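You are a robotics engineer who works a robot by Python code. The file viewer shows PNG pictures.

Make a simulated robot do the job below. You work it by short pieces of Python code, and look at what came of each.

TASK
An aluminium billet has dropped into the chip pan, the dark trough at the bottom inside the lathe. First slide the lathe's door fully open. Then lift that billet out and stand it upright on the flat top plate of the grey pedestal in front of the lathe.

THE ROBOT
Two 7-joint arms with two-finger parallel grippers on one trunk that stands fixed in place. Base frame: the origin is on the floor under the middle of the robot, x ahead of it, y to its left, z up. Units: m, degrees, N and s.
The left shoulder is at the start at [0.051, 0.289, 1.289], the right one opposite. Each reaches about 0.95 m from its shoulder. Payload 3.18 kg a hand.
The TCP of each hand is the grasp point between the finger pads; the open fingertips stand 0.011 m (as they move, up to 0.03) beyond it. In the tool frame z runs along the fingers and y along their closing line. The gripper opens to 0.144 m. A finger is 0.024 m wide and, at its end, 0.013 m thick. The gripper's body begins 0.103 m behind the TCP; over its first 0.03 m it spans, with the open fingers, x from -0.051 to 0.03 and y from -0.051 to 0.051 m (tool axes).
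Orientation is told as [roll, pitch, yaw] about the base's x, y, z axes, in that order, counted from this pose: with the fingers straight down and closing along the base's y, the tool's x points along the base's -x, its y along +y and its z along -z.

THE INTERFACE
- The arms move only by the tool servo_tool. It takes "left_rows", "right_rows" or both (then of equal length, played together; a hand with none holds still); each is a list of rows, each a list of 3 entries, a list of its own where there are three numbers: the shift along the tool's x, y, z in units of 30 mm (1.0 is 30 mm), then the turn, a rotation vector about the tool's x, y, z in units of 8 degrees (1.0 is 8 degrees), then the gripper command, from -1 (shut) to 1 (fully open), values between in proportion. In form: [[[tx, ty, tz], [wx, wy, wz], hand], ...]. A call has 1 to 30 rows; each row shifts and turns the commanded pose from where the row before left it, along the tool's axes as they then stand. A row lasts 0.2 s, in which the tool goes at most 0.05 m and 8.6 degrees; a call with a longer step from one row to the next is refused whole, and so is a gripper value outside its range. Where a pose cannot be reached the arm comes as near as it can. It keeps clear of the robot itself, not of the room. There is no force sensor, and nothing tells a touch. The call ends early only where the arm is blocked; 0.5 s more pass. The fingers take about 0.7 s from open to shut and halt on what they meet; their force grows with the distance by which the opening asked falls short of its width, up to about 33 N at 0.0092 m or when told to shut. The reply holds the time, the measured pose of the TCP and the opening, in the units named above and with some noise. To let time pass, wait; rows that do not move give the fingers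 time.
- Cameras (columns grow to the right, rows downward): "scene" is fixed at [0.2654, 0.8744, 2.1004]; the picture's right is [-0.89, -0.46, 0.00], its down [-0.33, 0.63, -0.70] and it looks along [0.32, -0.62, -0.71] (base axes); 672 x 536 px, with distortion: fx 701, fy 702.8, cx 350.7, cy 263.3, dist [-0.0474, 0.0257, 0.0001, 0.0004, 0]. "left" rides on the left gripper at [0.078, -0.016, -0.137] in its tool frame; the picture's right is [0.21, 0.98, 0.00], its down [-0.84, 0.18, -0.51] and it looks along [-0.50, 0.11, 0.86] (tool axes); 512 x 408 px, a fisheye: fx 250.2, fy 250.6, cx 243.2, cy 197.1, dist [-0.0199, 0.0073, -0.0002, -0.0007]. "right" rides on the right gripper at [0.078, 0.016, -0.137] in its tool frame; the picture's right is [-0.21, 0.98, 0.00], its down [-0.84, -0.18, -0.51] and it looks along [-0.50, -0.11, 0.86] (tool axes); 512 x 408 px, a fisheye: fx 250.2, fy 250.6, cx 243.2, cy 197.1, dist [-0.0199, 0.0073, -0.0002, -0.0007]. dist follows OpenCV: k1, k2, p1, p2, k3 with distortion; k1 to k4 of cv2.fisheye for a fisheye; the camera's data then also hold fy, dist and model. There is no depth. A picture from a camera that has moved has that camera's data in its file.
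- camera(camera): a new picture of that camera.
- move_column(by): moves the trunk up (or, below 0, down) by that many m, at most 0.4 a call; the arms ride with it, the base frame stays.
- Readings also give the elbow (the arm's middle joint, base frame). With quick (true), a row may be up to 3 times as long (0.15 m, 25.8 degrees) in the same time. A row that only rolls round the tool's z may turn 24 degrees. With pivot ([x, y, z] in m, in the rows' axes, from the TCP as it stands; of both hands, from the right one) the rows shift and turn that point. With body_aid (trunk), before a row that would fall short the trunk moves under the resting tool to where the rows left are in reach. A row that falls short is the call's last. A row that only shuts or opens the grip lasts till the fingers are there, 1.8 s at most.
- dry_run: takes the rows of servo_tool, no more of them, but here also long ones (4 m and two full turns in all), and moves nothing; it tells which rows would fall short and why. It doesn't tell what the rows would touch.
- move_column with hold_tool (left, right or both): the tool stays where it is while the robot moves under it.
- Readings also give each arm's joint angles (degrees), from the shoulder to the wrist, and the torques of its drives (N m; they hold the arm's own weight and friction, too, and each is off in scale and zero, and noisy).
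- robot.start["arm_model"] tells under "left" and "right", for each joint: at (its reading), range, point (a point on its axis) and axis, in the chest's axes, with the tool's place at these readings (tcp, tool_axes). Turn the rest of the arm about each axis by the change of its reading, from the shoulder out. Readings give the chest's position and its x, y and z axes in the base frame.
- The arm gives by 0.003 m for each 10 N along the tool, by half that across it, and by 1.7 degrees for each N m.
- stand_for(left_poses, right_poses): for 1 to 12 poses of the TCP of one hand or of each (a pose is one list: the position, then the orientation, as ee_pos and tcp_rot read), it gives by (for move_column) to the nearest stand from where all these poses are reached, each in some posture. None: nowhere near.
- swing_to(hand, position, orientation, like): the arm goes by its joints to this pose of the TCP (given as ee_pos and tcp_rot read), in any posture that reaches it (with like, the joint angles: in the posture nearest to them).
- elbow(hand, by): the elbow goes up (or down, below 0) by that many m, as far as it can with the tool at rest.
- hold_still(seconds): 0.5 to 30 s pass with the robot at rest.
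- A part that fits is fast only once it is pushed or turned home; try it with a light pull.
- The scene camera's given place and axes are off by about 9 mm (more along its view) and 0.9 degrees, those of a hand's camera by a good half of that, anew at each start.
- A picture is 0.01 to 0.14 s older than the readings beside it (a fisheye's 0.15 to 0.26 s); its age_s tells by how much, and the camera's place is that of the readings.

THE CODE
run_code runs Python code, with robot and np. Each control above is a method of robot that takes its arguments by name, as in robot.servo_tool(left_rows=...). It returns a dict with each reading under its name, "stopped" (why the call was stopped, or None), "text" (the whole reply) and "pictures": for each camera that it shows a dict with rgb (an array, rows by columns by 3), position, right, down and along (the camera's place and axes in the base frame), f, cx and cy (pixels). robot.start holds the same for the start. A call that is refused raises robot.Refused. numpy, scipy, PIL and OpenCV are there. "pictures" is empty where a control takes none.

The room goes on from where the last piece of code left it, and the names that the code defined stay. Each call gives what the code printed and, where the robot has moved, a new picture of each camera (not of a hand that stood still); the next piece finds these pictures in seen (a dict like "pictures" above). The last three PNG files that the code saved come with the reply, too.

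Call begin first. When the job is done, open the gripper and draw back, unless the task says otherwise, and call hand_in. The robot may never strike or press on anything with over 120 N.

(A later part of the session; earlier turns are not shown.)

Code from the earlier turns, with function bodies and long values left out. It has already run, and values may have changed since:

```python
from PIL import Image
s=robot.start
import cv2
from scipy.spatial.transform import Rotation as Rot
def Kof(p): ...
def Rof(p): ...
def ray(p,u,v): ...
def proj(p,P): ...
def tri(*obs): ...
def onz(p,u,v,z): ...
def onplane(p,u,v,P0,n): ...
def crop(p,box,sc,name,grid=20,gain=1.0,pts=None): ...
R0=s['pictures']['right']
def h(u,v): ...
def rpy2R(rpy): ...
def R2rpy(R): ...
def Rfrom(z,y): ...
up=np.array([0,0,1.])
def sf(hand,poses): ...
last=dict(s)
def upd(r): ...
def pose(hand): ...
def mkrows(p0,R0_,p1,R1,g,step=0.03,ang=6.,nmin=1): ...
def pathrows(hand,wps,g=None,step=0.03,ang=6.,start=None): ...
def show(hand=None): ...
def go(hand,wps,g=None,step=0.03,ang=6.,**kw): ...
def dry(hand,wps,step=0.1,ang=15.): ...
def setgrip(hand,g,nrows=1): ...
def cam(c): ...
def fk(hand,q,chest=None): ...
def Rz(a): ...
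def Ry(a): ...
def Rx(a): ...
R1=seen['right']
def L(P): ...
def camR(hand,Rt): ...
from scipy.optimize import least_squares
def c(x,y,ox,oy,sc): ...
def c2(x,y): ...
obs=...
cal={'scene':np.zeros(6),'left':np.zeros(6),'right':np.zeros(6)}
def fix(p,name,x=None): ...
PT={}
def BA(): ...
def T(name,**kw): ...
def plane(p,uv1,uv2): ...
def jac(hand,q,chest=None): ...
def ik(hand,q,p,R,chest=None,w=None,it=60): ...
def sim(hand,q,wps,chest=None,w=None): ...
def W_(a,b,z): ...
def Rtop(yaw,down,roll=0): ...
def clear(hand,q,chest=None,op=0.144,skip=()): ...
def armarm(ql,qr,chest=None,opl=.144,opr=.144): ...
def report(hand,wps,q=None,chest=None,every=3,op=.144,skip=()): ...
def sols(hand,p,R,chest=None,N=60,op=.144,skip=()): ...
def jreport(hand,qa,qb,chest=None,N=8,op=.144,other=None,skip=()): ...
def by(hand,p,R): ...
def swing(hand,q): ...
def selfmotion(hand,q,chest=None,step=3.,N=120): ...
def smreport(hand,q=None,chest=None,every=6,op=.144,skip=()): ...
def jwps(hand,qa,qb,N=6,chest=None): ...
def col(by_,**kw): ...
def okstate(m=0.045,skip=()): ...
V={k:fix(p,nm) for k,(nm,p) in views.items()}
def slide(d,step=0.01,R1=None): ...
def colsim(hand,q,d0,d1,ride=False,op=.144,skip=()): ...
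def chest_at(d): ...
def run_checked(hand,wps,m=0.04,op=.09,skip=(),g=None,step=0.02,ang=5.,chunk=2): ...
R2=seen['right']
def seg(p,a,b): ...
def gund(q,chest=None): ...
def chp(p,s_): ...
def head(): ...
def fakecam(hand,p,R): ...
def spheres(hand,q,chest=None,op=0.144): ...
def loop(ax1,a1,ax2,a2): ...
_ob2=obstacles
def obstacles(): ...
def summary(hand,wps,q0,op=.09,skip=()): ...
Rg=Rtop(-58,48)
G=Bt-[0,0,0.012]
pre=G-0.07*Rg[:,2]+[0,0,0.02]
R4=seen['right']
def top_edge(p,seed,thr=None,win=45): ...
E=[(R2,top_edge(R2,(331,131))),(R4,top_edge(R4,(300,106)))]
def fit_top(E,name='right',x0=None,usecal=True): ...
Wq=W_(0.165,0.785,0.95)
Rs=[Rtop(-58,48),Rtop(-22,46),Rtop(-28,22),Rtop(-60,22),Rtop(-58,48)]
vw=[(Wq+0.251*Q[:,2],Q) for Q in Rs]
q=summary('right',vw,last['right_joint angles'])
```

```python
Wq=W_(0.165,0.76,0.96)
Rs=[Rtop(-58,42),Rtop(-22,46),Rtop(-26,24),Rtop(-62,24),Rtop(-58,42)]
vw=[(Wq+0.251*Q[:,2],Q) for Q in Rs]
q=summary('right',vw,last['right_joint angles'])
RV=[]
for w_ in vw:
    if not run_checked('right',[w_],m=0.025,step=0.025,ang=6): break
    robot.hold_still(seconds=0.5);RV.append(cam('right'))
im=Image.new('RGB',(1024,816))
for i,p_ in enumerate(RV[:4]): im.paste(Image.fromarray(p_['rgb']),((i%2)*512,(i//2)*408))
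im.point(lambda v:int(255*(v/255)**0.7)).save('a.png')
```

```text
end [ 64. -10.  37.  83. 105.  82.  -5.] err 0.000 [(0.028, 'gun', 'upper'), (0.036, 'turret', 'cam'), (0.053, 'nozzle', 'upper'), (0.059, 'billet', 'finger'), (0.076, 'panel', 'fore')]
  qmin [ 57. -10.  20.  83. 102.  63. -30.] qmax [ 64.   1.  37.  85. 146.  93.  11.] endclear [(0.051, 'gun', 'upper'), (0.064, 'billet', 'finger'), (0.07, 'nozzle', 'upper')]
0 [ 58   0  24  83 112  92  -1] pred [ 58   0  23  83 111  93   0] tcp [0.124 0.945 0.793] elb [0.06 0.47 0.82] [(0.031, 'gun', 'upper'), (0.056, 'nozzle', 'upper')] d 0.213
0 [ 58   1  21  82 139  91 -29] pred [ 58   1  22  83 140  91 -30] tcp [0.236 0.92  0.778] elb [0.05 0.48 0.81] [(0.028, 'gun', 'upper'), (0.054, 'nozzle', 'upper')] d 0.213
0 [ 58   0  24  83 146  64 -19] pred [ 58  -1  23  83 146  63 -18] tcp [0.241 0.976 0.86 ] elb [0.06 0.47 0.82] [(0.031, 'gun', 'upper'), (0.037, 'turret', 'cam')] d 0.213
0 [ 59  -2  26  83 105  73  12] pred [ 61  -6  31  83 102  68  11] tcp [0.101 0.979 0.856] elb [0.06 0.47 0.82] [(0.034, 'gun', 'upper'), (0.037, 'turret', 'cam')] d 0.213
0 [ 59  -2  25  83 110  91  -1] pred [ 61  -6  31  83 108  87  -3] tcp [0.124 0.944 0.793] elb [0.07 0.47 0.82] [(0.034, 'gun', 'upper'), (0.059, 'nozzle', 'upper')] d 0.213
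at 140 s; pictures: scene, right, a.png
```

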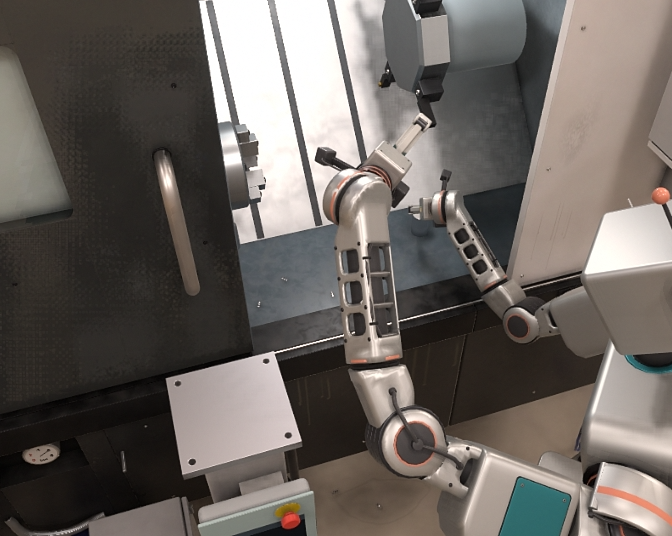

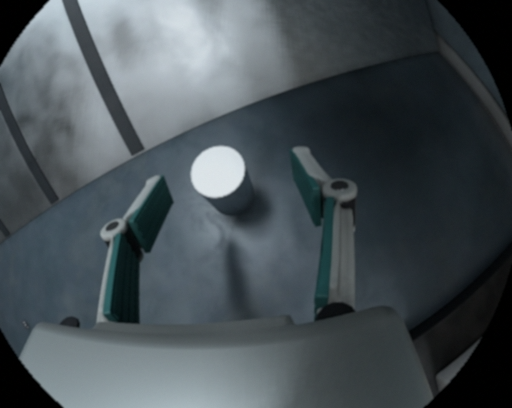

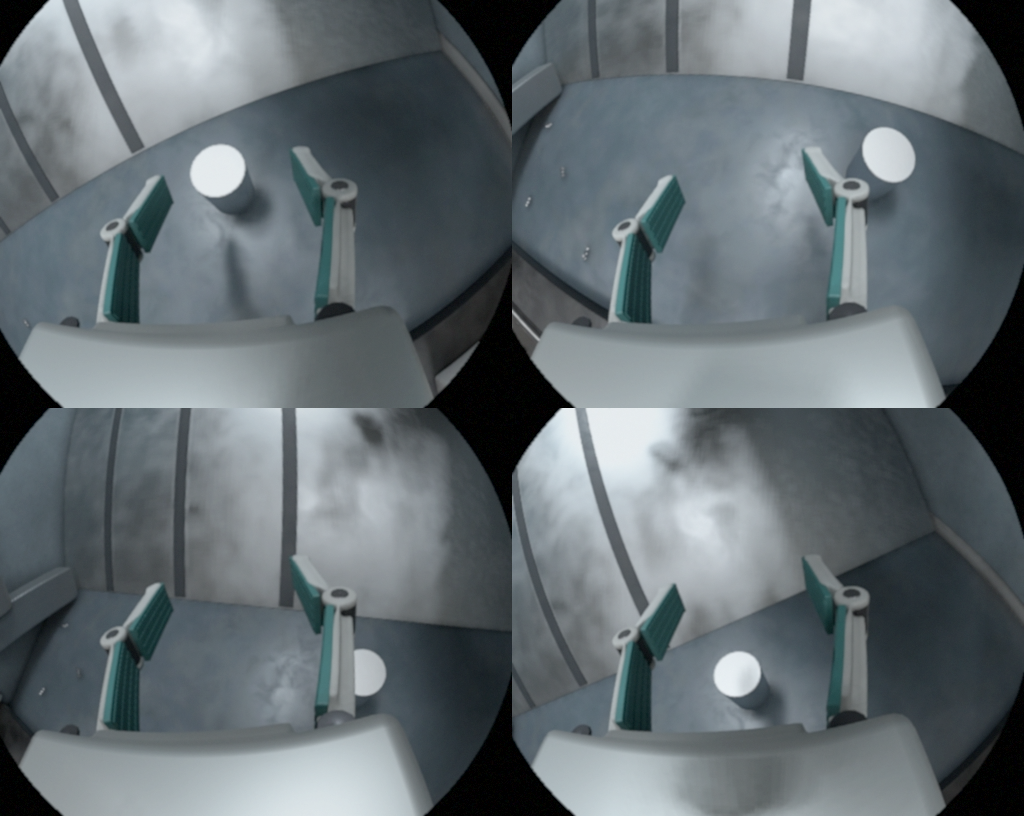

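```python
E=[(R2,top_edge(R2,(331,131))),(R4,top_edge(R4,(300,106))),(RV[0],top_edge(RV[0],(218,171))),(RV[1],top_edge(RV[1],(376,155))),(RV[3],top_edge(RV[3],(226,266))),(RV[4],top_edge(RV[4],(218,171)))]
print(fit_top(E),fit_top(E,usecal=False))
def fit_all():
    crays=[np.array([Rof(p).T@ray(p,*uv)[1] for uv in pts]) for p,pts in E]
    def res(x):
        r=[x[4:7]/0.003,x[7:10]/np.radians(.4)]
        for (p,_),cr in zip(E,crays):
            f=fix(p,'right',x[4:10]);d=cr@Rof(f).T;o=f['position']
            P=o+d*((x[2]-o[2])/d[:,2])[:,None]
            r.append((np.linalg.norm(P[:,:2]-x[:2],axis=1)-x[3])/0.002)
        for v,uv in obs['billet'].items():
            r.append((proj(V[v],x[:3])[0]-uv)/2.5)
        return np.concatenate(r)
    o=least_squares(res,[*PT['billet'],0.026,0,0,0,0,0,0],loss='soft_l1');return o
o=fit_all();print(o.x[:4],L(o.x[:3]),o.x[4:7],np.degrees(o.x[7:]),np.median(np.abs(o.fun[6:]))*2,o.fun[-14:].round(1))
xb=o.x[:4].copy();calR=o.x[4:10].copy()
def circ(c_,r,z,N=24): return np.array([[c_[0]+r*np.cos(a),c_[1]+r*np.sin(a),z] for a in np.linspace(0,2*np.pi,N,endpoint=False)])
crop(fix(RV[4],'right',calR),(175,130,275,230),9,'a.png',gain=1.8,grid=10,pts=np.vstack([circ(xb,xb[3],xb[2]),circ(xb,xb[3],xb[2]-0.06)]))
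crop(fix(R4,'right',calR),(255,70,355,170),9,'b.png',gain=1.8,grid=10,pts=np.vstack([circ(xb,xb[3],xb[2]),circ(xb,xb[3],xb[2]-0.06)]))
```

```text
(array([ 0.7931, -0.615 ,  0.7339,  0.0256]), np.float64(0.7061218357715549)) (array([ 0.7922, -0.6116,  0.7435,  0.0254]), np.float64(0.8135504163637279))
[ 0.7847 -0.616   0.7351  0.0254] [0.1305 0.9891 0.7351] [0.0088 0.0009 0.0049] [-0.3158  0.3862 -0.4306] 0.3975964736163632 [ 0.4  0.3  0.7 -0.   0.7 -0.  -0.4  0.1  0.3  0.3 -0.1 -0.3  0.2  0.8]
at 140 s; pictures: a.png, b.png
```

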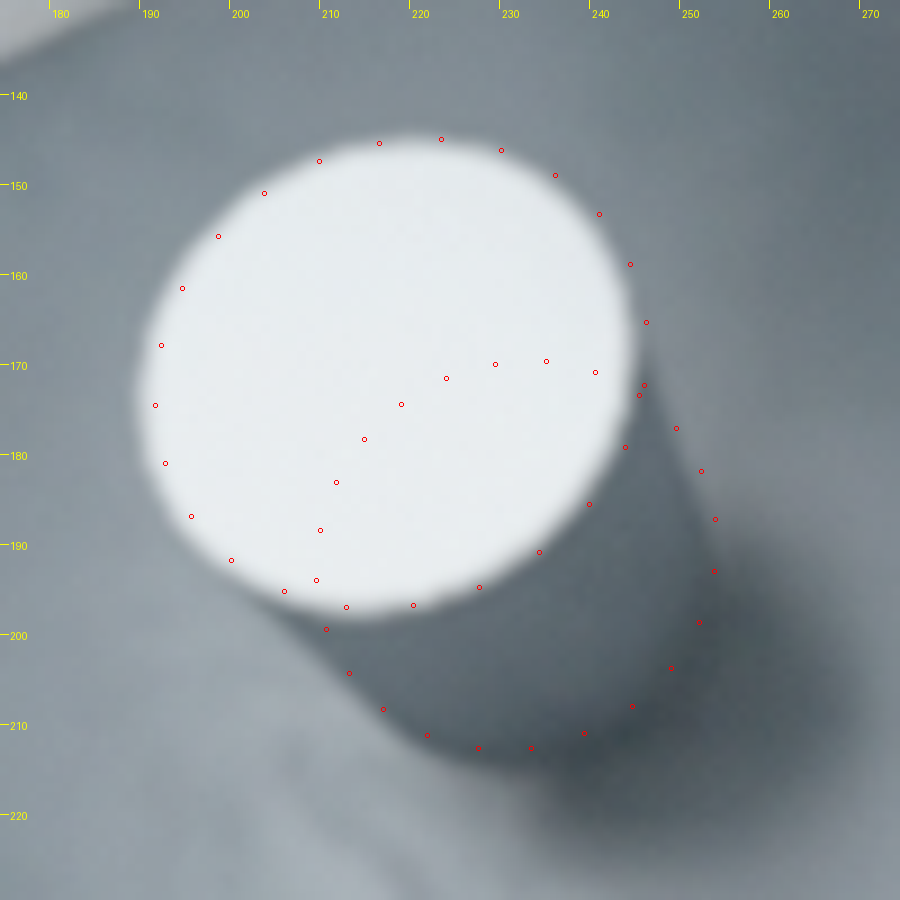

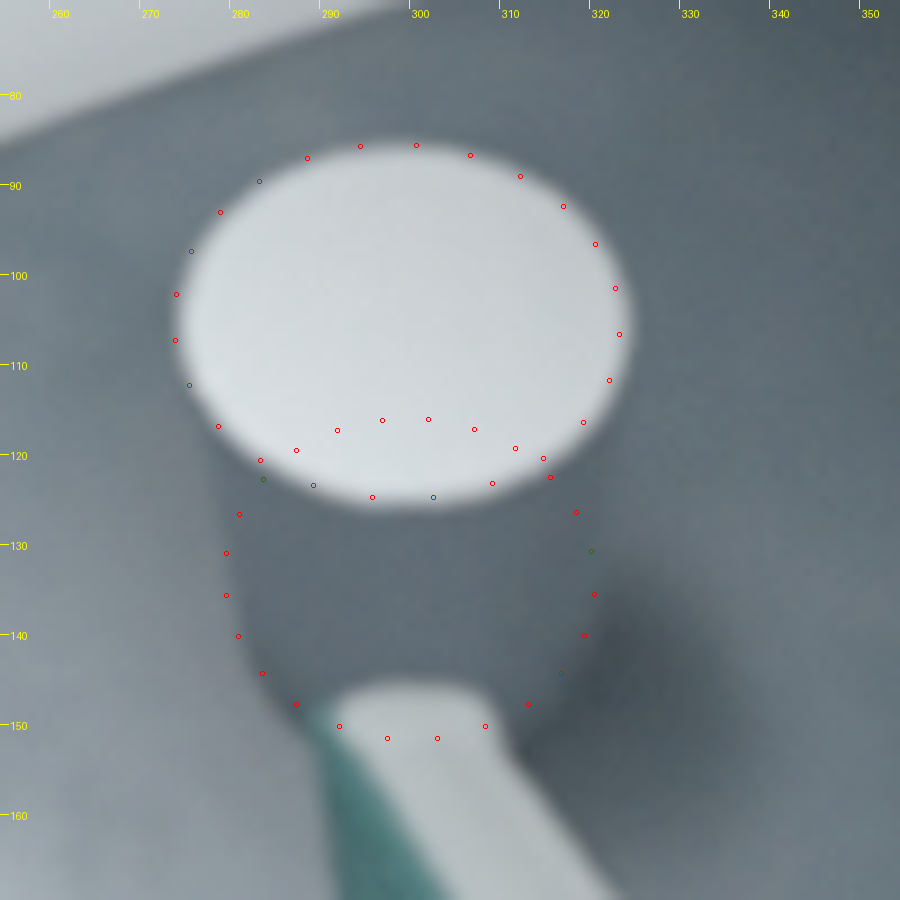

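```python
crop(RV[4],(90,130,370,270),4,'a.png',gain=1.5,grid=10)
crop(R1,(50,130,430,290),3,'b.png',gain=1.3,grid=20)
```

```text
at 140 s; pictures: a.png, b.png
```

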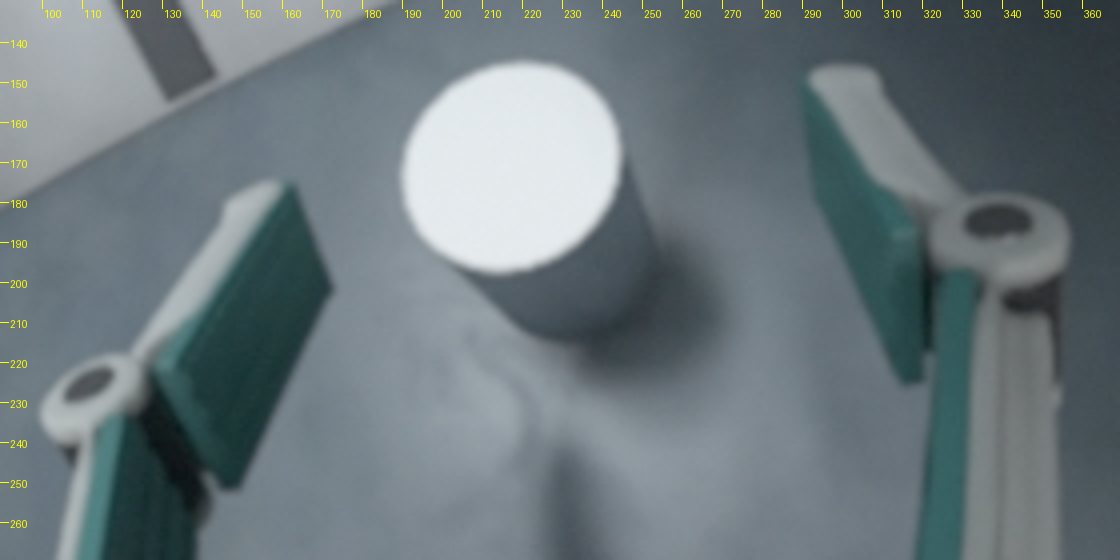

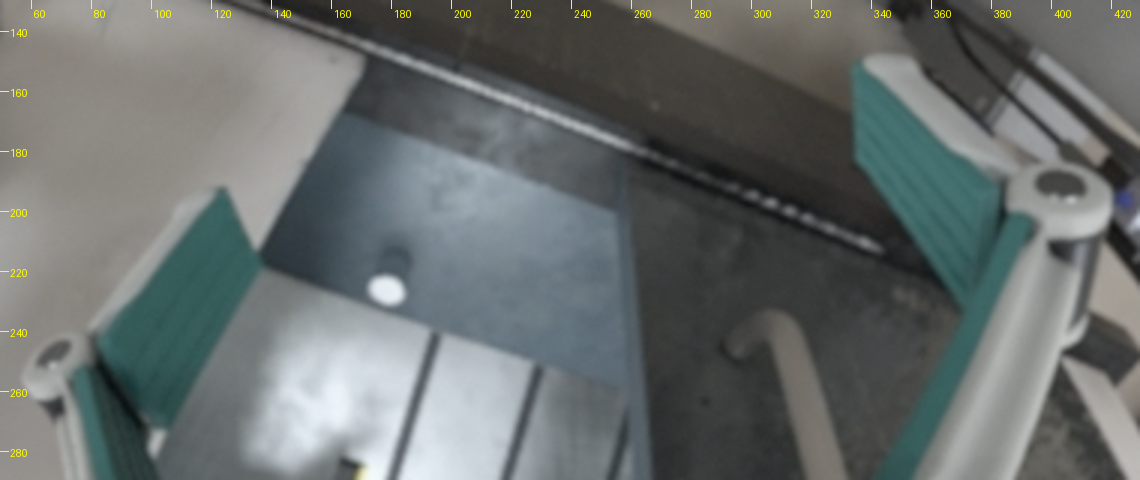

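```python
def toolcam(hand,p):
    q=dict(p);a=np.array([[0.21,0.98,0],[-0.84,0.18,-0.51],[-0.5,0.11,0.86]]) if hand=='left' else np.array([[-0.21,0.98,0],[-0.84,-0.18,-0.51],[-0.5,-0.11,0.86]])
    Rt=rpy2R(s[hand+'_tcp_rot']);p0=s['pictures'][hand]
    C=Rt.T@Rof(p0);q['right'],q['down'],q['along']=C.T;q['position']=Rt.T@(p0['position']-np.array(s[hand+'_ee_pos']));return q
TCr=toolcam('right',R0);print(TCr['position'],Rof(TCr).T)
padR={0.0902:[(162.7,175.3),(172.6,201.5),(290.5,149),(292.3,178),(111.5,225),(339,184.5)],0.1436:[(123.5,191.5),(136,218.5),(334,150),(334,183),(67.5,247),(402.7,190.3)]}
def padres(TC,hand,pad,cx,y):
    f=fix(TC,hand,cx);r=[];hw,kx,ky,kz=y[:4]
    for i,(op,uv) in enumerate(pad.items()):
        zt=y[4+i];h_=op/2
        P=np.array([[hw,-h_,zt],[-hw,-h_,zt],[hw,h_,zt],[-hw,h_,zt],[kx,-h_-ky,zt-kz],[kx,h_+ky,zt-kz]])
        r.append(((proj(f,P)-np.array(uv))/0.6).ravel())
        if op>0.14: r.append([(zt-0.011)/0.001])
    r.append([(hw-0.012)/0.001]);return np.concatenate(r)
def res(x): return np.r_[x[:3]/0.003,x[3:6]/np.radians(.4),padres(TCr,'right',padR,x[:6],x[6:])]
o=least_squares(res,[0]*6+[.012,.014,.012,.05,.024,.011]);print(o.x[:3],np.degrees(o.x[3:6]),o.x[6:],np.abs(o.fun[6:]).max())
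crays=[np.array([Rof(p).T@ray(p,*uv)[1] for uv in pts]) for p,pts in E]
def res2(x):
    r=[res(x[4:])]
    for (p,_),cr in zip(E,crays):
        f=fix(p,'right',x[4:10]);d=cr@Rof(f).T;o=f['position']
        P=o+d*((x[2]-o[2])/d[:,2])[:,None]
        r.append((np.linalg.norm(P[:,:2]-x[:2],axis=1)-x[3])/0.004)
    return np.concatenate(r)
o2=least_squares(res2,np.r_[xb,o.x],loss='soft_l1');x=o2.x;print(x[:4],L(x[:3]),x[4:7],np.degrees(x[7:10]),x[10:])
xb=x[:4].copy();cal['right']=x[4:10].copy()
for p_,pts in E:
    f=fix(p_,'right');P=np.array([onz(f,*uv,xb[2]) for uv in pts]);oo=least_squares(lambda c_:np.linalg.norm(P[:,:2]-c_[:2],axis=1)-c_[2],[xb[0],xb[1],.025],loss='soft_l1',f_scale=.0005);print(oo.x)
```

```text
[ 0.0785  0.0167 -0.1371] [[-0.208   0.9781  0.0004]
 [-0.8417 -0.1787 -0.5095]
 [-0.4983 -0.1063  0.8604]]
[0.0091 0.0005 0.0073] [-0.0967  0.7368 -0.0384] [0.0115 0.013  0.0142 0.0588 0.0252 0.0103] 2.552690321812084
[ 0.785  -0.6189  0.7314  0.0256] [0.1287 0.9913 0.7314] [0.0101 0.0002 0.0074] [-0.1749  0.4546 -0.0818] [0.0115 0.0126 0.0148 0.058  0.0253 0.0102]
[ 0.7848 -0.6191  0.0256]
[ 0.7834 -0.6189  0.0255]
[ 0.785  -0.6196  0.0256]
[ 0.785  -0.6184  0.0255]
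[ 0.7853 -0.6195  0.0255]
[ 0.7863 -0.6181  0.0255]
at 140 s; pictures: none, as the robot has not moved
```

```python
Rg=Rtop(-60,50);Cc=np.array([xb[0],xb[1],xb[2]-0.014]);G=Cc-0.008*Rg[:,2]
pre=G-0.05*Rg[:,2]+[0,0,0.005]
q=summary('right',[(pre,Rg),(G,Rg)],last['right_joint angles'],skip=('billet','pan'))
ok=run_checked('right',[(pre,Rg)],m=0.024,skip=('billet','pan'),step=0.012,ang=3);show('right')
robot.hold_still(seconds=0.5);R5=cam('right')
crop(fix(R5,'right'),(90,80,370,300),4,'a.png',gain=1.5,pts=np.vstack([circ(xb,xb[3],xb[2]),circ(xb,xb[3],xb[2]-0.065)]))
```

```text
end [ 66.   4.  29.  60. 115.  84.   9.] err 0.000 [(0.032, 'gun', 'upper'), (0.048, 'nozzle', 'upper'), (0.066, 'panel', 'fore'), (0.081, 'turret', 'wrist'), (0.106, 'slant', 'finger')]
  qmin [ 62.  -1.  26.  60. 110.  84.  -0.] qmax [ 66.   4.  29.  77. 115.  95.   9.] endclear [(0.032, 'gun', 'upper'), (0.048, 'nozzle', 'upper'), (0.066, 'panel', 'fore')]
0 [ 65   0  28  71 109  95   0] pred [ 65   0  28  71 110  95   1] tcp [0.137 0.955 0.766] elb [0.07 0.49 0.85] [(0.036, 'gun', 'upper'), (0.055, 'nozzle', 'upper')] d 0.213
right pos [0.7651, -0.587, 0.7664] rot [0.1, 39.7, 120.0] open 0.0902 
  q [65.2, 0.1, 27.7, 70.9, 109.4, 94.7, 0.4] 
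  tq [27.05, 5.03, -4.82, 7.77, -0.03, -0.9, 0.23] elbow [0.3987, -0.3015, 0.8505]
t 141.3 chest [0.0921, -0.0004, 1.0781] [0.9559, 0.0, -0.2937] travel [-0.157, 0.213] stopped None
at 142 s; pictures: scene, right, a.png
```

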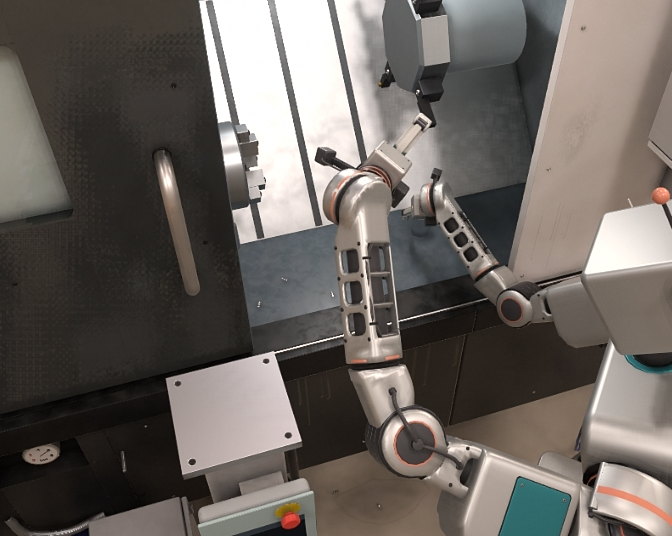

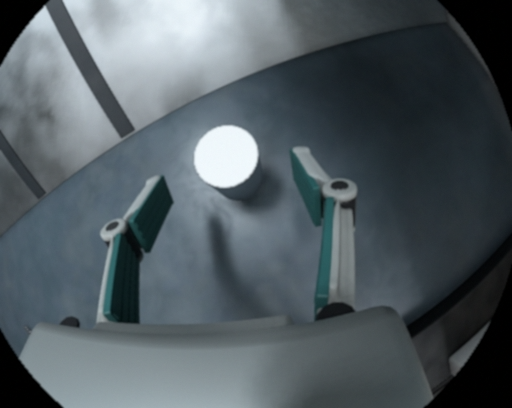

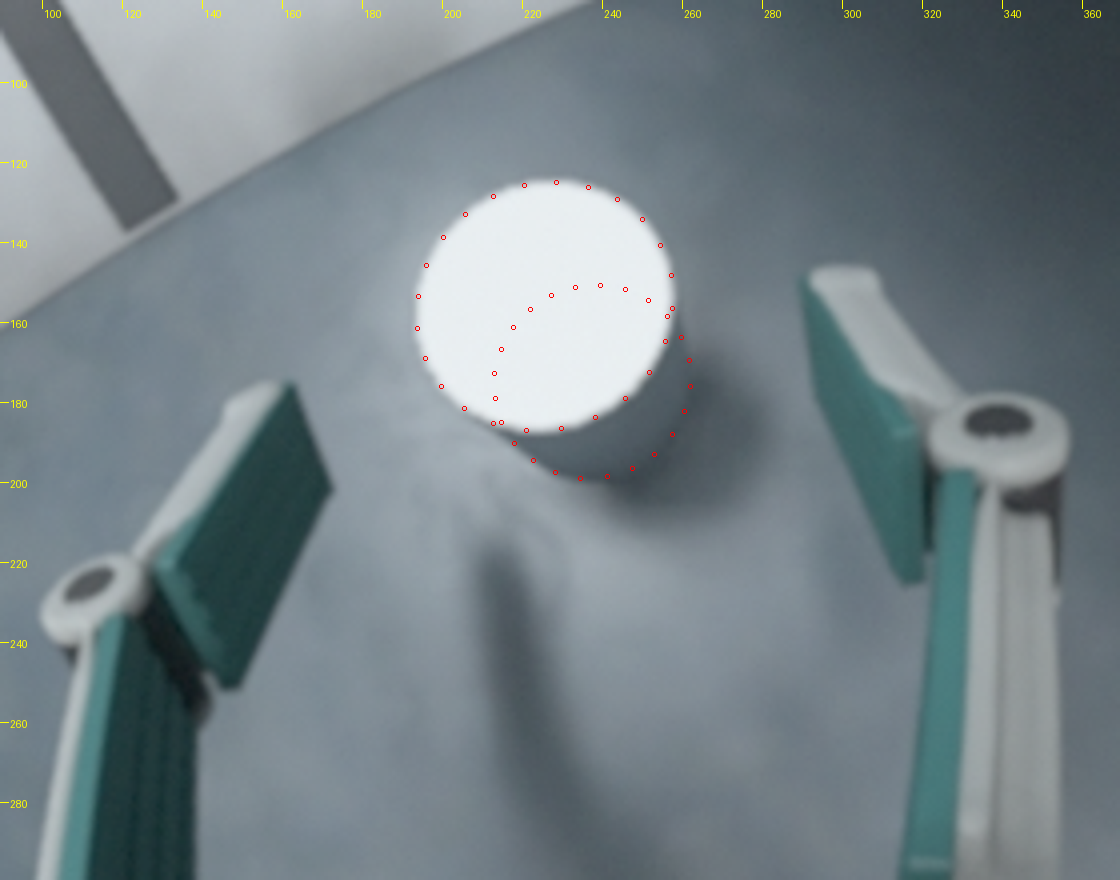

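```python
ok=run_checked('right',[(G,Rg)],m=0.024,skip=('billet','pan'),step=0.01,ang=3);show('right');print(G)
if ok:
    p,R=pose('right')
    if np.linalg.norm(p-G)>0.002: go('right',[(G,Rg)],step=0.005);show('right')
    setgrip('right',-0.15);setgrip('right',-1,2);show('right')
```

```text
0 [ 67   4  29  59 114  84   8] pred [ 66   4  29  60 115  84   9] tcp [0.13  0.986 0.724] elb [0.06 0.52 0.86] [(0.033, 'gun', 'upper'), (0.048, 'nozzle', 'upper')] d 0.213
right pos [0.7822, -0.6136, 0.7243] rot [0.1, 39.7, 120.0] open 0.0902 
  q [66.8, 3.8, 29.2, 59.2, 114.1, 84.4, 8.5] 
  tq [26.85, 5.91, -4.51, 8.27, -0.09, -0.85, 0.27] elbow [0.4055, -0.3289, 0.8608]
t 143.5 chest [0.0921, -0.0004, 1.0781] [0.9558, 0.0, -0.2939] travel [-0.157, 0.213] stopped None
[ 0.7824 -0.6145  0.7236]
right pos [0.7819, -0.614, 0.7239] rot [-0.1, 40.3, 119.9] open 0.0505 
  q [66.5, 3.7, 29.1, 59.6, 114.2, 83.9, 8.8] 
  tq [27.11, 5.17, -5.01, 8.49, -0.13, -0.71, 0.19] elbow [0.4042, -0.3273, 0.8565]
t 145.4 chest [0.0921, -0.0004, 1.0781] [0.9559, 0.0, -0.2938] travel [-0.157, 0.213] stopped None
at 145 s; pictures: scene, right
```

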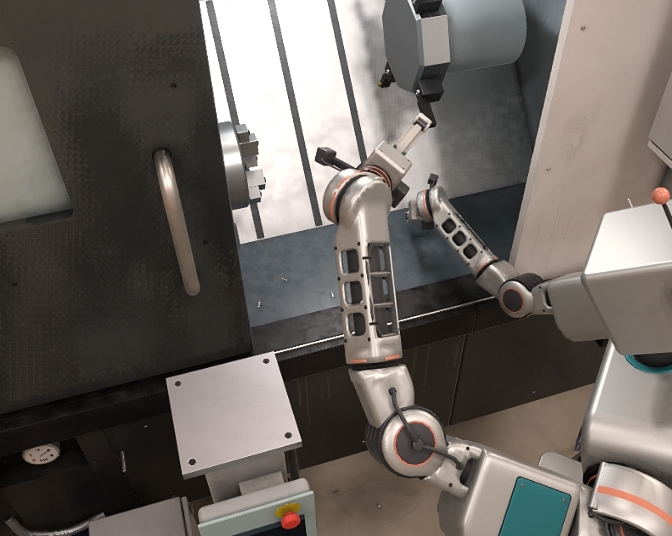

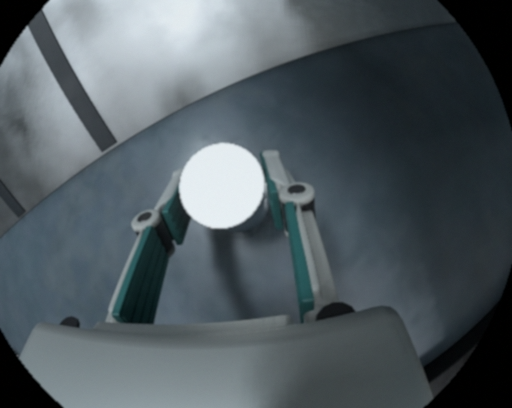

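```python
R6=seen['right'];pG,RG=pose('right')
ok=run_checked('right',[(pG+[0,0,0.04],RG)],m=0.024,skip=('billet','pan'),step=0.008,op=.05);show('right')
robot.hold_still(seconds=0.5);R7=cam('right')
def top_in_tool(pic,seed,r=0.0255):
    pts=top_edge(pic,seed,win=60);f=fix(dict(TCr),'right');rr=[ray(f,*uv) for uv in pts];O=rr[0][0];Dd=np.array([d for _,d in rr])
    ax0=RG.T@up
    def res(x):
        a=Rot.from_rotvec([0,x[3],0]).as_matrix()@ax0
        P=O+Dd*(((x[:3]-O)@a)/(Dd@a))[:,None];return (np.linalg.norm(P-x[:3],axis=1)-r)*1000
    o=least_squares(res,[0.01,0,0,0],loss='soft_l1',f_scale=.2);return o.x[:3],np.degrees(o.x[3]),np.median(np.abs(o.fun))
print(top_in_tool(R6,(222,185)),top_in_tool(R7,(222,185)),RG.T@(xb[:3]-pG))
_ob3=obstacles
def obstacles():
    o=_ob2();o['slant']=([-.3,1.12,.65],[.9,1.5,1.0]);o['pan']=([-1.5,.7,0],[1.6,1.5,.667]);return o
out=[(W_(0.17,0.93,0.79),Rtop(-55,50)),(W_(0.30,0.82,0.83),Rtop(-35,50)),(W_(0.40,0.66,0.86),Rtop(-10,50)),(W_(0.43,0.55,0.86),Rtop(5,50))]
q=report('right',out,every=5,op=.05)
```

```text
0 [ 69   3  29  63 112  89   4] pred [ 68   3  29  63 112  90   4] tcp [0.131 0.987 0.763] elb [0.07 0.52 0.87] [(0.035, 'gun', 'upper'), (0.049, 'nozzle', 'upper')] d 0.213
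right pos [0.7835, -0.6142, 0.7628] rot [-0.1, 40.3, 119.9] open 0.0505 
  q [68.7, 3.4, 28.9, 62.6, 111.9, 89.3, 3.9] 
  tq [30.21, 6.19, -5.81, 9.66, -0.53, -1.24, 0.2] elbow [0.4106, -0.3244, 0.8683]
t 147.1 chest [0.0924, -0.0006, 1.0781] [0.9558, 0.0001, -0.294] travel [-0.157, 0.213] stopped None
(array([ 0.0097, -0.0003, -0.0037]), np.float64(-1.303293454035816), np.float64(0.08715602845038063)) (array([ 0.0095, -0.0004, -0.0033]), np.float64(-0.9186773289034964), np.float64(0.09113812036153253)) [ 0.0093 -0.0002 -0.002 ]
[ 67   1  28  68 111  92   0] err0.000 elb [0.08 0.51 0.86] [(0.037, 'gun', 'upper'), (0.053, 'nozzle', 'upper')] (0.433, 'upper', 'upper')
[ 63  -9  23  83 108 101 -13] err0.000 elb [0.11 0.45 0.84] [(0.049, 'gun', 'upper'), (0.069, 'nozzle', 'upper')] (0.378, 'finger', 'wrist')
[ 62 -16  18  88 107 106 -22] err0.000 elb [0.14 0.41 0.85] [(0.059, 'gun', 'upper'), (0.076, 'nozzle', 'upper')] (0.305, 'finger', 'wrist')
[ 58 -23  11  97 107 112 -34] err0.000 elb [0.15 0.36 0.84] [(0.063, 'gun', 'upper'), (0.077, 'nozzle', 'upper')] (0.254, 'finger', 'wrist')
[ 53 -23  -2 103 110 122 -41] err0.000 elb [0.14 0.34 0.82] [(0.061, 'gun', 'upper'), (0.077, 'nozzle', 'upper')] (0.222, 'finger', 'wrist')
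[ 48 -23 -12 109 112 129 -46] err0.000 elb [0.12 0.32 0.8 ] [(0.06, 'gun', 'upper'), (0.077, 'nozzle', 'upper')] (0.224, 'finger', 'wrist')
at 148 s; pictures: scene, right
```

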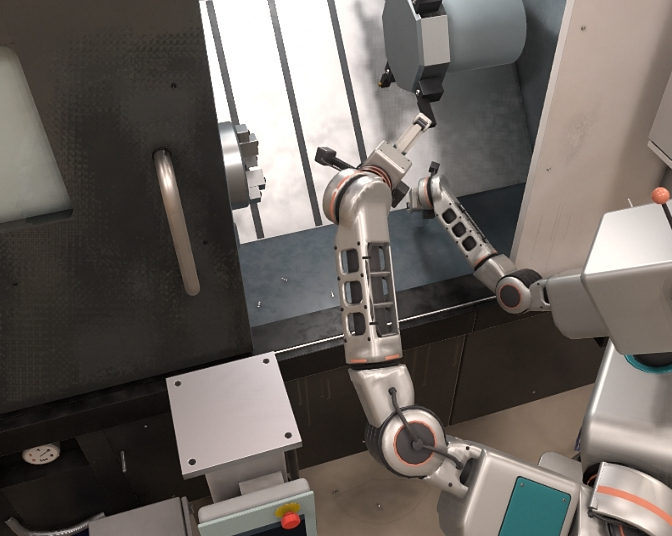

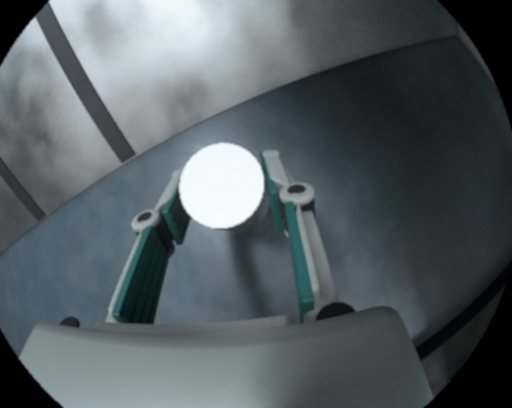

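```python
out=[(W_(0.19,0.95,0.79),Rtop(-52,50)),(W_(0.27,0.90,0.80),Rtop(-40,50)),(W_(0.35,0.83,0.82),Rtop(-27,50)),(W_(0.42,0.75,0.84),Rtop(-14,50)),(W_(0.47,0.66,0.85),Rtop(-2,50)),(W_(0.50,0.57,0.86),Rtop(10,50))]
q=summary('right',out,last['right_joint angles'],op=.05)
ok=run_checked('right',out,m=0.028,op=.05,chunk=1,step=0.02,ang=4);show()
```

```text
end [ 56. -23. -10.  93. 124. 117. -39.] err 0.000 [(0.04, 'gun', 'upper'), (0.055, 'nozzle', 'upper'), (0.066, 'turret', 'cam'), (0.097, 'panel', 'fore'), (0.099, 'pan', 'finger')]
  qmin [ 56. -23. -10.  65. 112.  91. -39.] qmax [ 68.   1.  28.  93. 124. 117.   1.] endclear [(0.062, 'gun', 'upper'), (0.077, 'nozzle', 'upper'), (0.163, 'base', 'finger')]
0 [ 68  -1  25  69 112  95  -5] pred [ 68  -2  26  70 112  94  -5] tcp [0.19  0.95  0.792] elb [0.09 0.5  0.87] [(0.042, 'gun', 'upper'), (0.057, 'nozzle', 'upper')] d 0.213
1 [ 66  -5  18  74 117  98 -11] pred [ 66  -8  22  74 115  96 -12] tcp [0.27  0.901 0.798] elb [0.1  0.47 0.85] [(0.045, 'gun', 'upper'), (0.064, 'nozzle', 'upper')] d 0.213
2 [ 64 -10  11  80 119 103 -19] pred [ 64 -12  13  80 118 102 -19] tcp [0.349 0.829 0.822] elb [0.12 0.44 0.85] [(0.051, 'gun', 'upper'), (0.07, 'nozzle', 'upper')] d 0.213
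3 [ 63 -10  -2  83 126 110 -22] pred [ 63 -16   5  83 121 107 -26] tcp [0.421 0.75  0.839] elb [0.12 0.43 0.84] [(0.05, 'gun', 'upper'), (0.07, 'nozzle', 'upper')] d 0.213
4 [ 61 -12 -11  87 129 115 -26] pred [ 60 -15  -8  88 127 114 -28] tcp [0.472 0.661 0.849] elb [0.13 0.41 0.84] [(0.052, 'gun', 'upper'), (0.072, 'nozzle', 'upper')] d 0.213
5 [ 59 -12 -20  94 134 121 -29] pred [ 58 -15 -17  93 131 120 -32] tcp [0.498 0.57  0.859] elb [0.12 0.4  0.83] [(0.05, 'gun', 'upper'), (0.072, 'nozzle', 'upper')] d 0.213
left pos [0.6414, -0.0519, 1.3711] rot [67.2, 28.2, 179.0] open 0.1439 
  q [131.4, 16.8, -62.0, 62.6, 145.6, -76.9, -119.2] 
  tq [22.68, 0.52, 8.19, -1.1, 0.23, 1.13, -0.03] elbow [0.4302, 0.3675, 1.2321]
right pos [0.7549, -0.0596, 0.8587] rot [0.0, 40.0, -170.1] open 0.0505 
  q [59.1, -11.9, -20.1, 93.6, 134.3, 121.0, -29.0] 
  tq [26.68, -6.34, 0.24, 8.96, 0.06, -1.13, 0.18] elbow [0.3707, -0.2038, 0.8288]
t 157.2 chest [0.0923, -0.0005, 1.0783] [0.956, 0.0, -0.2935] travel [-0.157, 0.213] stopped None
at 157 s; pictures: scene, right
```

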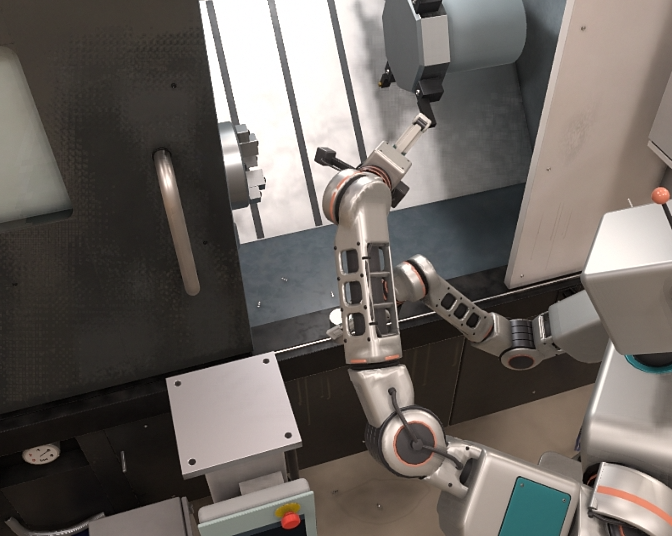

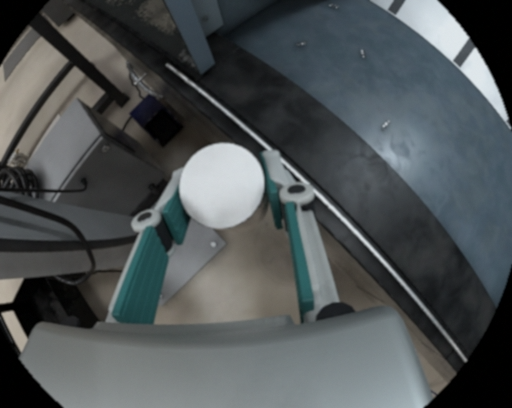

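```python
def colsim2(hand,q,d0,d1,op=.144):
    P,R,_,_=jac(hand,q);p=P[7]
    for d in np.linspace(d0,d1,6)[1:]:
        ch=chest_at(d);q,er=ik(hand,q,p,R,ch)
        print('%.2f'%d,np.round(q).astype(int),'%.3f'%er,np.round(L(jac(hand,q,ch)[0][3]),2),clear(hand,q,ch,op)[:2])
    return q
colsim2('right',last['right_joint angles'],0.213,0.0,.05);colsim2('left',last['left_joint angles'],0.213,0.0)
for i in range(3):
    col(0.04,hold_tool='both')
    if not okstate(0.04): break
```

```text
0.17 [ 50 -13 -17  87 139 108 -25] 0.000 [0.1  0.37 0.87] [(0.066, 'gun', 'upper'), (0.084, 'nozzle', 'upper')]
0.13 [ 43 -14 -15  80 143  98 -21] 0.000 [0.09 0.35 0.91] [(0.082, 'gun', 'upper'), (0.092, 'nozzle', 'upper')]
0.09 [ 39 -15 -13  74 145  88 -18] 0.000 [0.08 0.34 0.94] [(0.098, 'gun', 'upper'), (0.1, 'nozzle', 'upper')]
0.04 [ 36 -15 -12  69 147  80 -15] 0.000 [0.07 0.33 0.98] [(0.105, 'nozzle', 'upper'), (0.115, 'gun', 'upper')]
0.00 [ 35 -15 -11  63 149  72 -13] 0.000 [0.07 0.33 1.02] [(0.114, 'nozzle', 'upper'), (0.135, 'gun', 'upper')]
0.17 [ 120   18  -64   64  145  -74 -124] 0.000 [0.56 0.02 1.25] [(0.1, 'screen', 'upper'), (0.111, 'ped', 'upper')]
0.13 [ 110   19  -65   67  143  -70 -128] 0.000 [0.55 0.01 1.27] [(0.117, 'screen', 'upper'), (0.131, 'ped', 'upper')]
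0.09 [ 103   21  -66   70  141  -66 -131] 0.000 [ 0.56 -0.    1.29] [(0.132, 'screen', 'upper'), (0.146, 'ped', 'fore')]
0.04 [  97   22  -67   73  139  -63 -134] 0.000 [ 0.56 -0.01  1.3 ] [(0.146, 'screen', 'upper'), (0.158, 'ped', 'fore')]
0.00 [  93   24  -68   78  136  -59 -136] 0.000 [ 0.57 -0.02  1.32] [(0.159, 'screen', 'upper'), (0.168, 'ped', 'fore')]
col [-0.197, 0.173] [0.068  0.0005 1.1149] pitch 10.5 None
   left [0.6426, -0.0531, 1.3699] [0.4165, 0.3729, 1.2502] [ 121.   18.  -64.   64.  145.  -74. -123.] [(0.097, 'screen', 'upper'), (0.109, 'ped', 'upper')]
   right [0.7541, -0.0591, 0.8586] [0.3394, -0.1994, 0.8615] [ 51. -13. -18.  88. 139. 110. -25.] [(0.065, 'gun', 'upper'), (0.083, 'nozzle', 'upper')]
col [-0.237, 0.133] [ 0.0497 -0.0011  1.1553] pitch 5.3 None
   left [0.6429, -0.0534, 1.3697] [0.4041, 0.3782, 1.2669] [ 112.   19.  -64.   66.  143.  -71. -127.] [(0.114, 'screen', 'upper'), (0.127, 'ped', 'upper')]
   right [0.755, -0.0581, 0.8585] [0.3148, -0.1961, 0.8996] [ 44. -14. -16.  81. 142. 100. -22.] [(0.077, 'gun', 'upper'), (0.089, 'nozzle', 'upper')]
col [-0.267, 0.103] [ 0.0397 -0.0006  1.1833] pitch 2.6 None
   left [0.6429, -0.0536, 1.3694] [0.3989, 0.384, 1.2784] [ 106.   20.  -66.   68.  142.  -68. -130.] [(0.124, 'screen', 'upper'), (0.139, 'ped', 'fore')]
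   right [0.7552, -0.0586, 0.8588] [0.2999, -0.1913, 0.9267] [ 41. -14. -14.  77. 144.  93. -20.] [(0.088, 'gun', 'upper'), (0.095, 'nozzle', 'upper')]
at 162 s; pictures: scene
```

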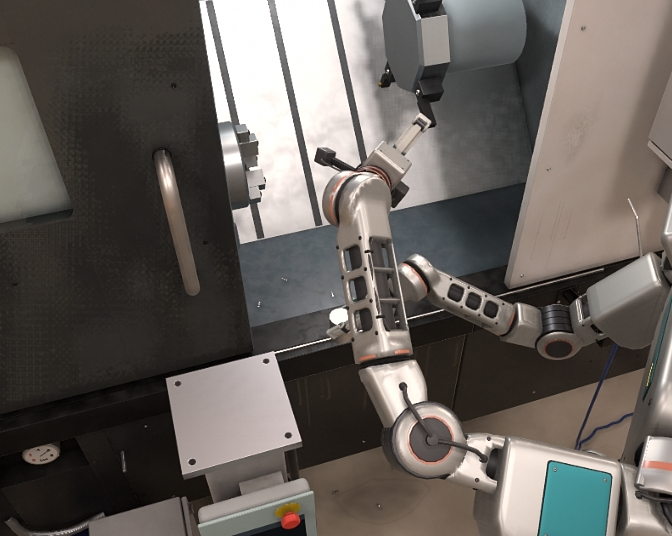

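```python
for b_ in [0.05,0.05]:
    col(b_,hold_tool='both')
    if not okstate(0.04): break
tb=np.array([0.0095,-0.0003,-0.003]);ab=RG.T@up;HB=0.067
def billet_from_right():
    p,R=pose('right');return p+R@tb,R@ab
def handover(top,yawR,tiltL=16,hL=0.026,back=0.008,dyaw=-90):
    Rr_=Rtop(yawR,50);pr_=top-Rr_@tb
    Rl_=Rtop(yawR+dyaw,tiltL);pl_=top-up*(HB-hL)-back*Rl_[:,2]
    return pr_,Rr_,pl_,Rl_
qr0=last['right_joint angles'];ql0=last['left_joint angles']
for top in [np.array([0.66,-0.06,1.0]),np.array([0.62,-0.05,1.05]),np.array([0.68,-0.06,1.08])]:
  for yawR in [15,30]:
    pr_,Rr_,pl_,Rl_=handover(top,yawR)
    print(top,yawR)
    qr=summary('right',[(pr_,Rr_)],qr0,op=.05)
    for o in sols('left',pl_,Rl_,N=30,op=.08):
        if o[0][5]<0: print('   L',np.round(o[0]).astype(int),np.round(o[1],2),o[2])
```

```text
col [-0.27, 0.1] [0.0382 0.0003 1.1892] pitch 2.4 None
   left [0.6429, -0.0536, 1.3697] [0.3954, 0.388, 1.2787] [ 106.   20.  -66.   69.  142.  -68. -130.] [(0.127, 'screen', 'upper'), (0.142, 'ped', 'upper')]
   right [0.7562, -0.0595, 0.8601] [0.2989, -0.1934, 0.9268] [ 40. -14. -14.  76. 145.  92. -19.] [(0.091, 'gun', 'upper'), (0.096, 'nozzle', 'upper')]
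col [-0.271, 0.099] [0.0383 0.0003 1.1892] pitch 2.4 None
   left [0.6409, -0.0524, 1.3698] [0.3974, 0.3886, 1.278] [ 106.   20.  -66.   68.  142.  -68. -130.] [(0.127, 'screen', 'upper'), (0.142, 'ped', 'fore')]
   right [0.7564, -0.0596, 0.8601] [0.2989, -0.1934, 0.9268] [ 40. -14. -14.  76. 145.  92. -19.] [(0.091, 'gun', 'upper'), (0.096, 'nozzle', 'upper')]
[ 0.66 -0.06  1.  ] 15
end [ 43.  -6. -25. 105. 136. 132. -34.] err 0.000 [(0.07, 'gun', 'upper'), (0.074, 'nozzle', 'upper'), (0.163, 'pend', 'upper'), (0.199, 'base', 'finger'), (0.224, 'panel', 'upper')]
  qmin [ 39. -13. -25.  81. 136.  97. -34.] qmax [ 43.  -6. -16. 105. 144. 132. -21.] endclear [(0.07, 'gun', 'upper'), (0.074, 'nozzle', 'upper'), (0.163, 'pend', 'upper')]
   L [ 100   20 -130   82 -117  -31   48] [0.41 0.39 1.22] (0.064, 'ped', 'fore')
   L [  88   26 -109   82 -163  -21   76] [0.4  0.42 1.15] (0.035, 'screen', 'fore')
   L [ 69  27 -78  82 134 -30 126] [0.37 0.43 1.06] (0.045, 'screen', 'fore')
   L [ 39   2 -20  82  94 -78 150] [0.3  0.29 0.91] (0.103, 'pedcol', 'wrist')
   L [  37  -23   11   82   80 -109  148] [0.28 0.15 0.93] (0.103, 'pedcol', 'wrist')
[ 0.66 -0.06  1.  ] 30
end [ 44.  -2. -22. 104. 152. 128. -43.] err 0.000 [(0.06, 'gun', 'upper'), (0.062, 'nozzle', 'upper'), (0.157, 'pend', 'upper'), (0.199, 'base', 'finger'), (0.201, 'panel', 'upper')]
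  qmin [ 40. -13. -22.  81. 145.  97. -43.] qmax [ 44.  -2. -16. 104. 152. 128. -23.] endclear [(0.06, 'gun', 'upper'), (0.062, 'nozzle', 'upper'), (0.157, 'pend', 'upper')]
   L [ 107   16 -139   95  -54  -33   -1] [0.41 0.37 1.26] (0.098, 'ped', 'fore')
   L [  94   26 -118   95  -49  -16  -31] [0.4  0.42 1.18] (0.054, 'screen', 'fore')
   L [  82   30 -101   95    2   -8  -97] [0.38 0.44 1.12] (0.033, 'screen', 'fore')
   L [  72   30  -87   95   50  -13 -151] [0.37 0.45 1.07] (0.043, 'screen', 'fore')
   L [  60   28  -71   95   66  -24 -172] [0.35 0.44 1.02] (0.066, 'screen', 'fore')
[ 0.62 -0.05  1.05] 15
end [ 50.  -1. -32. 111. 130. 151. -36.] err 0.000 [(0.06, 'nozzle', 'upper'), (0.073, 'gun', 'upper'), (0.155, 'pend', 'upper'), (0.183, 'panel', 'upper'), (0.199, 'base', 'finger')]
  qmin [ 39. -14. -32.  81. 130.  97. -36.] qmax [ 50.  -1. -16. 111. 143. 151. -21.] endclear [(0.06, 'nozzle', 'upper'), (0.075, 'gun', 'upper'), (0.155, 'pend', 'upper')]
   L [  95   32 -110   95 -163  -14   76] [0.38 0.46 1.19] (0.049, 'screen', 'fore')
   L [  88   34 -101   95  164  -14  105] [0.38 0.47 1.16] (0.032, 'screen', 'fore')
   L [ 67  33 -72  95 115 -32 149] [0.35 0.46 1.06] (0.045, 'screen', 'fore')
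   L [ 39   9 -25  95  95 -77 163] [0.3  0.33 0.92] (0.113, 'cart', 'upper')
   L [  34  -23    7   95   85 -117  162] [0.26 0.15 0.92] (0.115, 'ped', 'wrist')
[ 0.62 -0.05  1.05] 30
end [ 49.   1. -27. 111. 148. 142. -43.] err 0.000 [(0.054, 'nozzle', 'upper'), (0.064, 'gun', 'upper'), (0.15, 'pend', 'upper'), (0.173, 'panel', 'upper'), (0.199, 'base', 'finger')]
  qmin [ 39. -13. -27.  81. 145.  97. -43.] qmax [ 49.   1. -16. 111. 148. 142. -22.] endclear [(0.054, 'nozzle', 'upper'), (0.067, 'gun', 'upper'), (0.15, 'pend', 'upper')]
   L [ 112   23 -134  107  -42  -29  -18] [0.39 0.41 1.28] (0.11, 'ped', 'fore')
   L [  96   33 -112  107  -12  -16  -68] [0.38 0.46 1.2 ] (0.056, 'screen', 'fore')
   L [  44   22  -45  107   68  -51 -172] [0.3  0.41 0.94] (0.082, 'cart', 'upper')
   L [ 26 -17  -6 107  68 -94 168] [0.22 0.18 0.88] (0.166, 'cart', 'upper')
[ 0.68 -0.06  1.08] 15
end [ 56.  -4. -26.  99. 137. 142. -36.] err 0.000 [(0.067, 'nozzle', 'upper'), (0.087, 'gun', 'upper'), (0.159, 'pend', 'upper'), (0.186, 'panel', 'upper'), (0.203, 'base', 'finger')]
  qmin [ 41. -14. -26.  80. 137.  96. -36.] qmax [ 56.  -4. -15.  99. 144. 142. -21.] endclear [(0.067, 'nozzle', 'upper'), (0.098, 'gun', 'upper'), (0.159, 'pend', 'upper')]
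   L [ 89  28 -97  81 164 -25 112] [0.39 0.43 1.16] (0.039, 'screen', 'fore')
   L [  46  -23   11   81   81 -112  158] [0.31 0.15 0.96] (0.072, 'ped', 'wrist')
[ 0.68 -0.06  1.08] 30
end [ 56.  -1. -22.  99. 153. 136. -45.] err 0.000 [(0.059, 'nozzle', 'upper'), (0.081, 'gun', 'upper'), (0.153, 'pend', 'upper'), (0.169, 'panel', 'upper'), (0.203, 'base', 'finger')]
  qmin [ 41. -13. -22.  80. 145.  96. -45.] qmax [ 56.  -1. -15.  99. 153. 136. -22.] endclear [(0.059, 'nozzle', 'upper'), (0.092, 'gun', 'upper'), (0.153, 'pend', 'upper')]
   L [ 112   21 -130   95  -60  -20   -1] [0.39 0.4  1.29] (0.103, 'ped', 'fore')
   L [  97   28 -109   95   -4   -6  -79] [0.39 0.44 1.21] (0.068, 'screen', 'fore')
   L [  93   29 -103   95   33   -7 -118] [0.39 0.44 1.19] (0.053, 'screen', 'fore')
   L [  89   30  -98   95   52  -10 -140] [0.39 0.44 1.17] (0.041, 'screen', 'fore')
   L [  75   29  -78   95   73  -24 -165] [0.38 0.44 1.09] (0.037, 'screen', 'fore')
   L [ 39  -3 -18  95  72 -78 172] [0.3  0.26 0.92] (0.131, 'ped', 'wrist')
   L [ 36 -23   2  95  65 -97 163] [0.27 0.15 0.93] (0.131, 'ped', 'wrist')
at 163 s; pictures: scene
```

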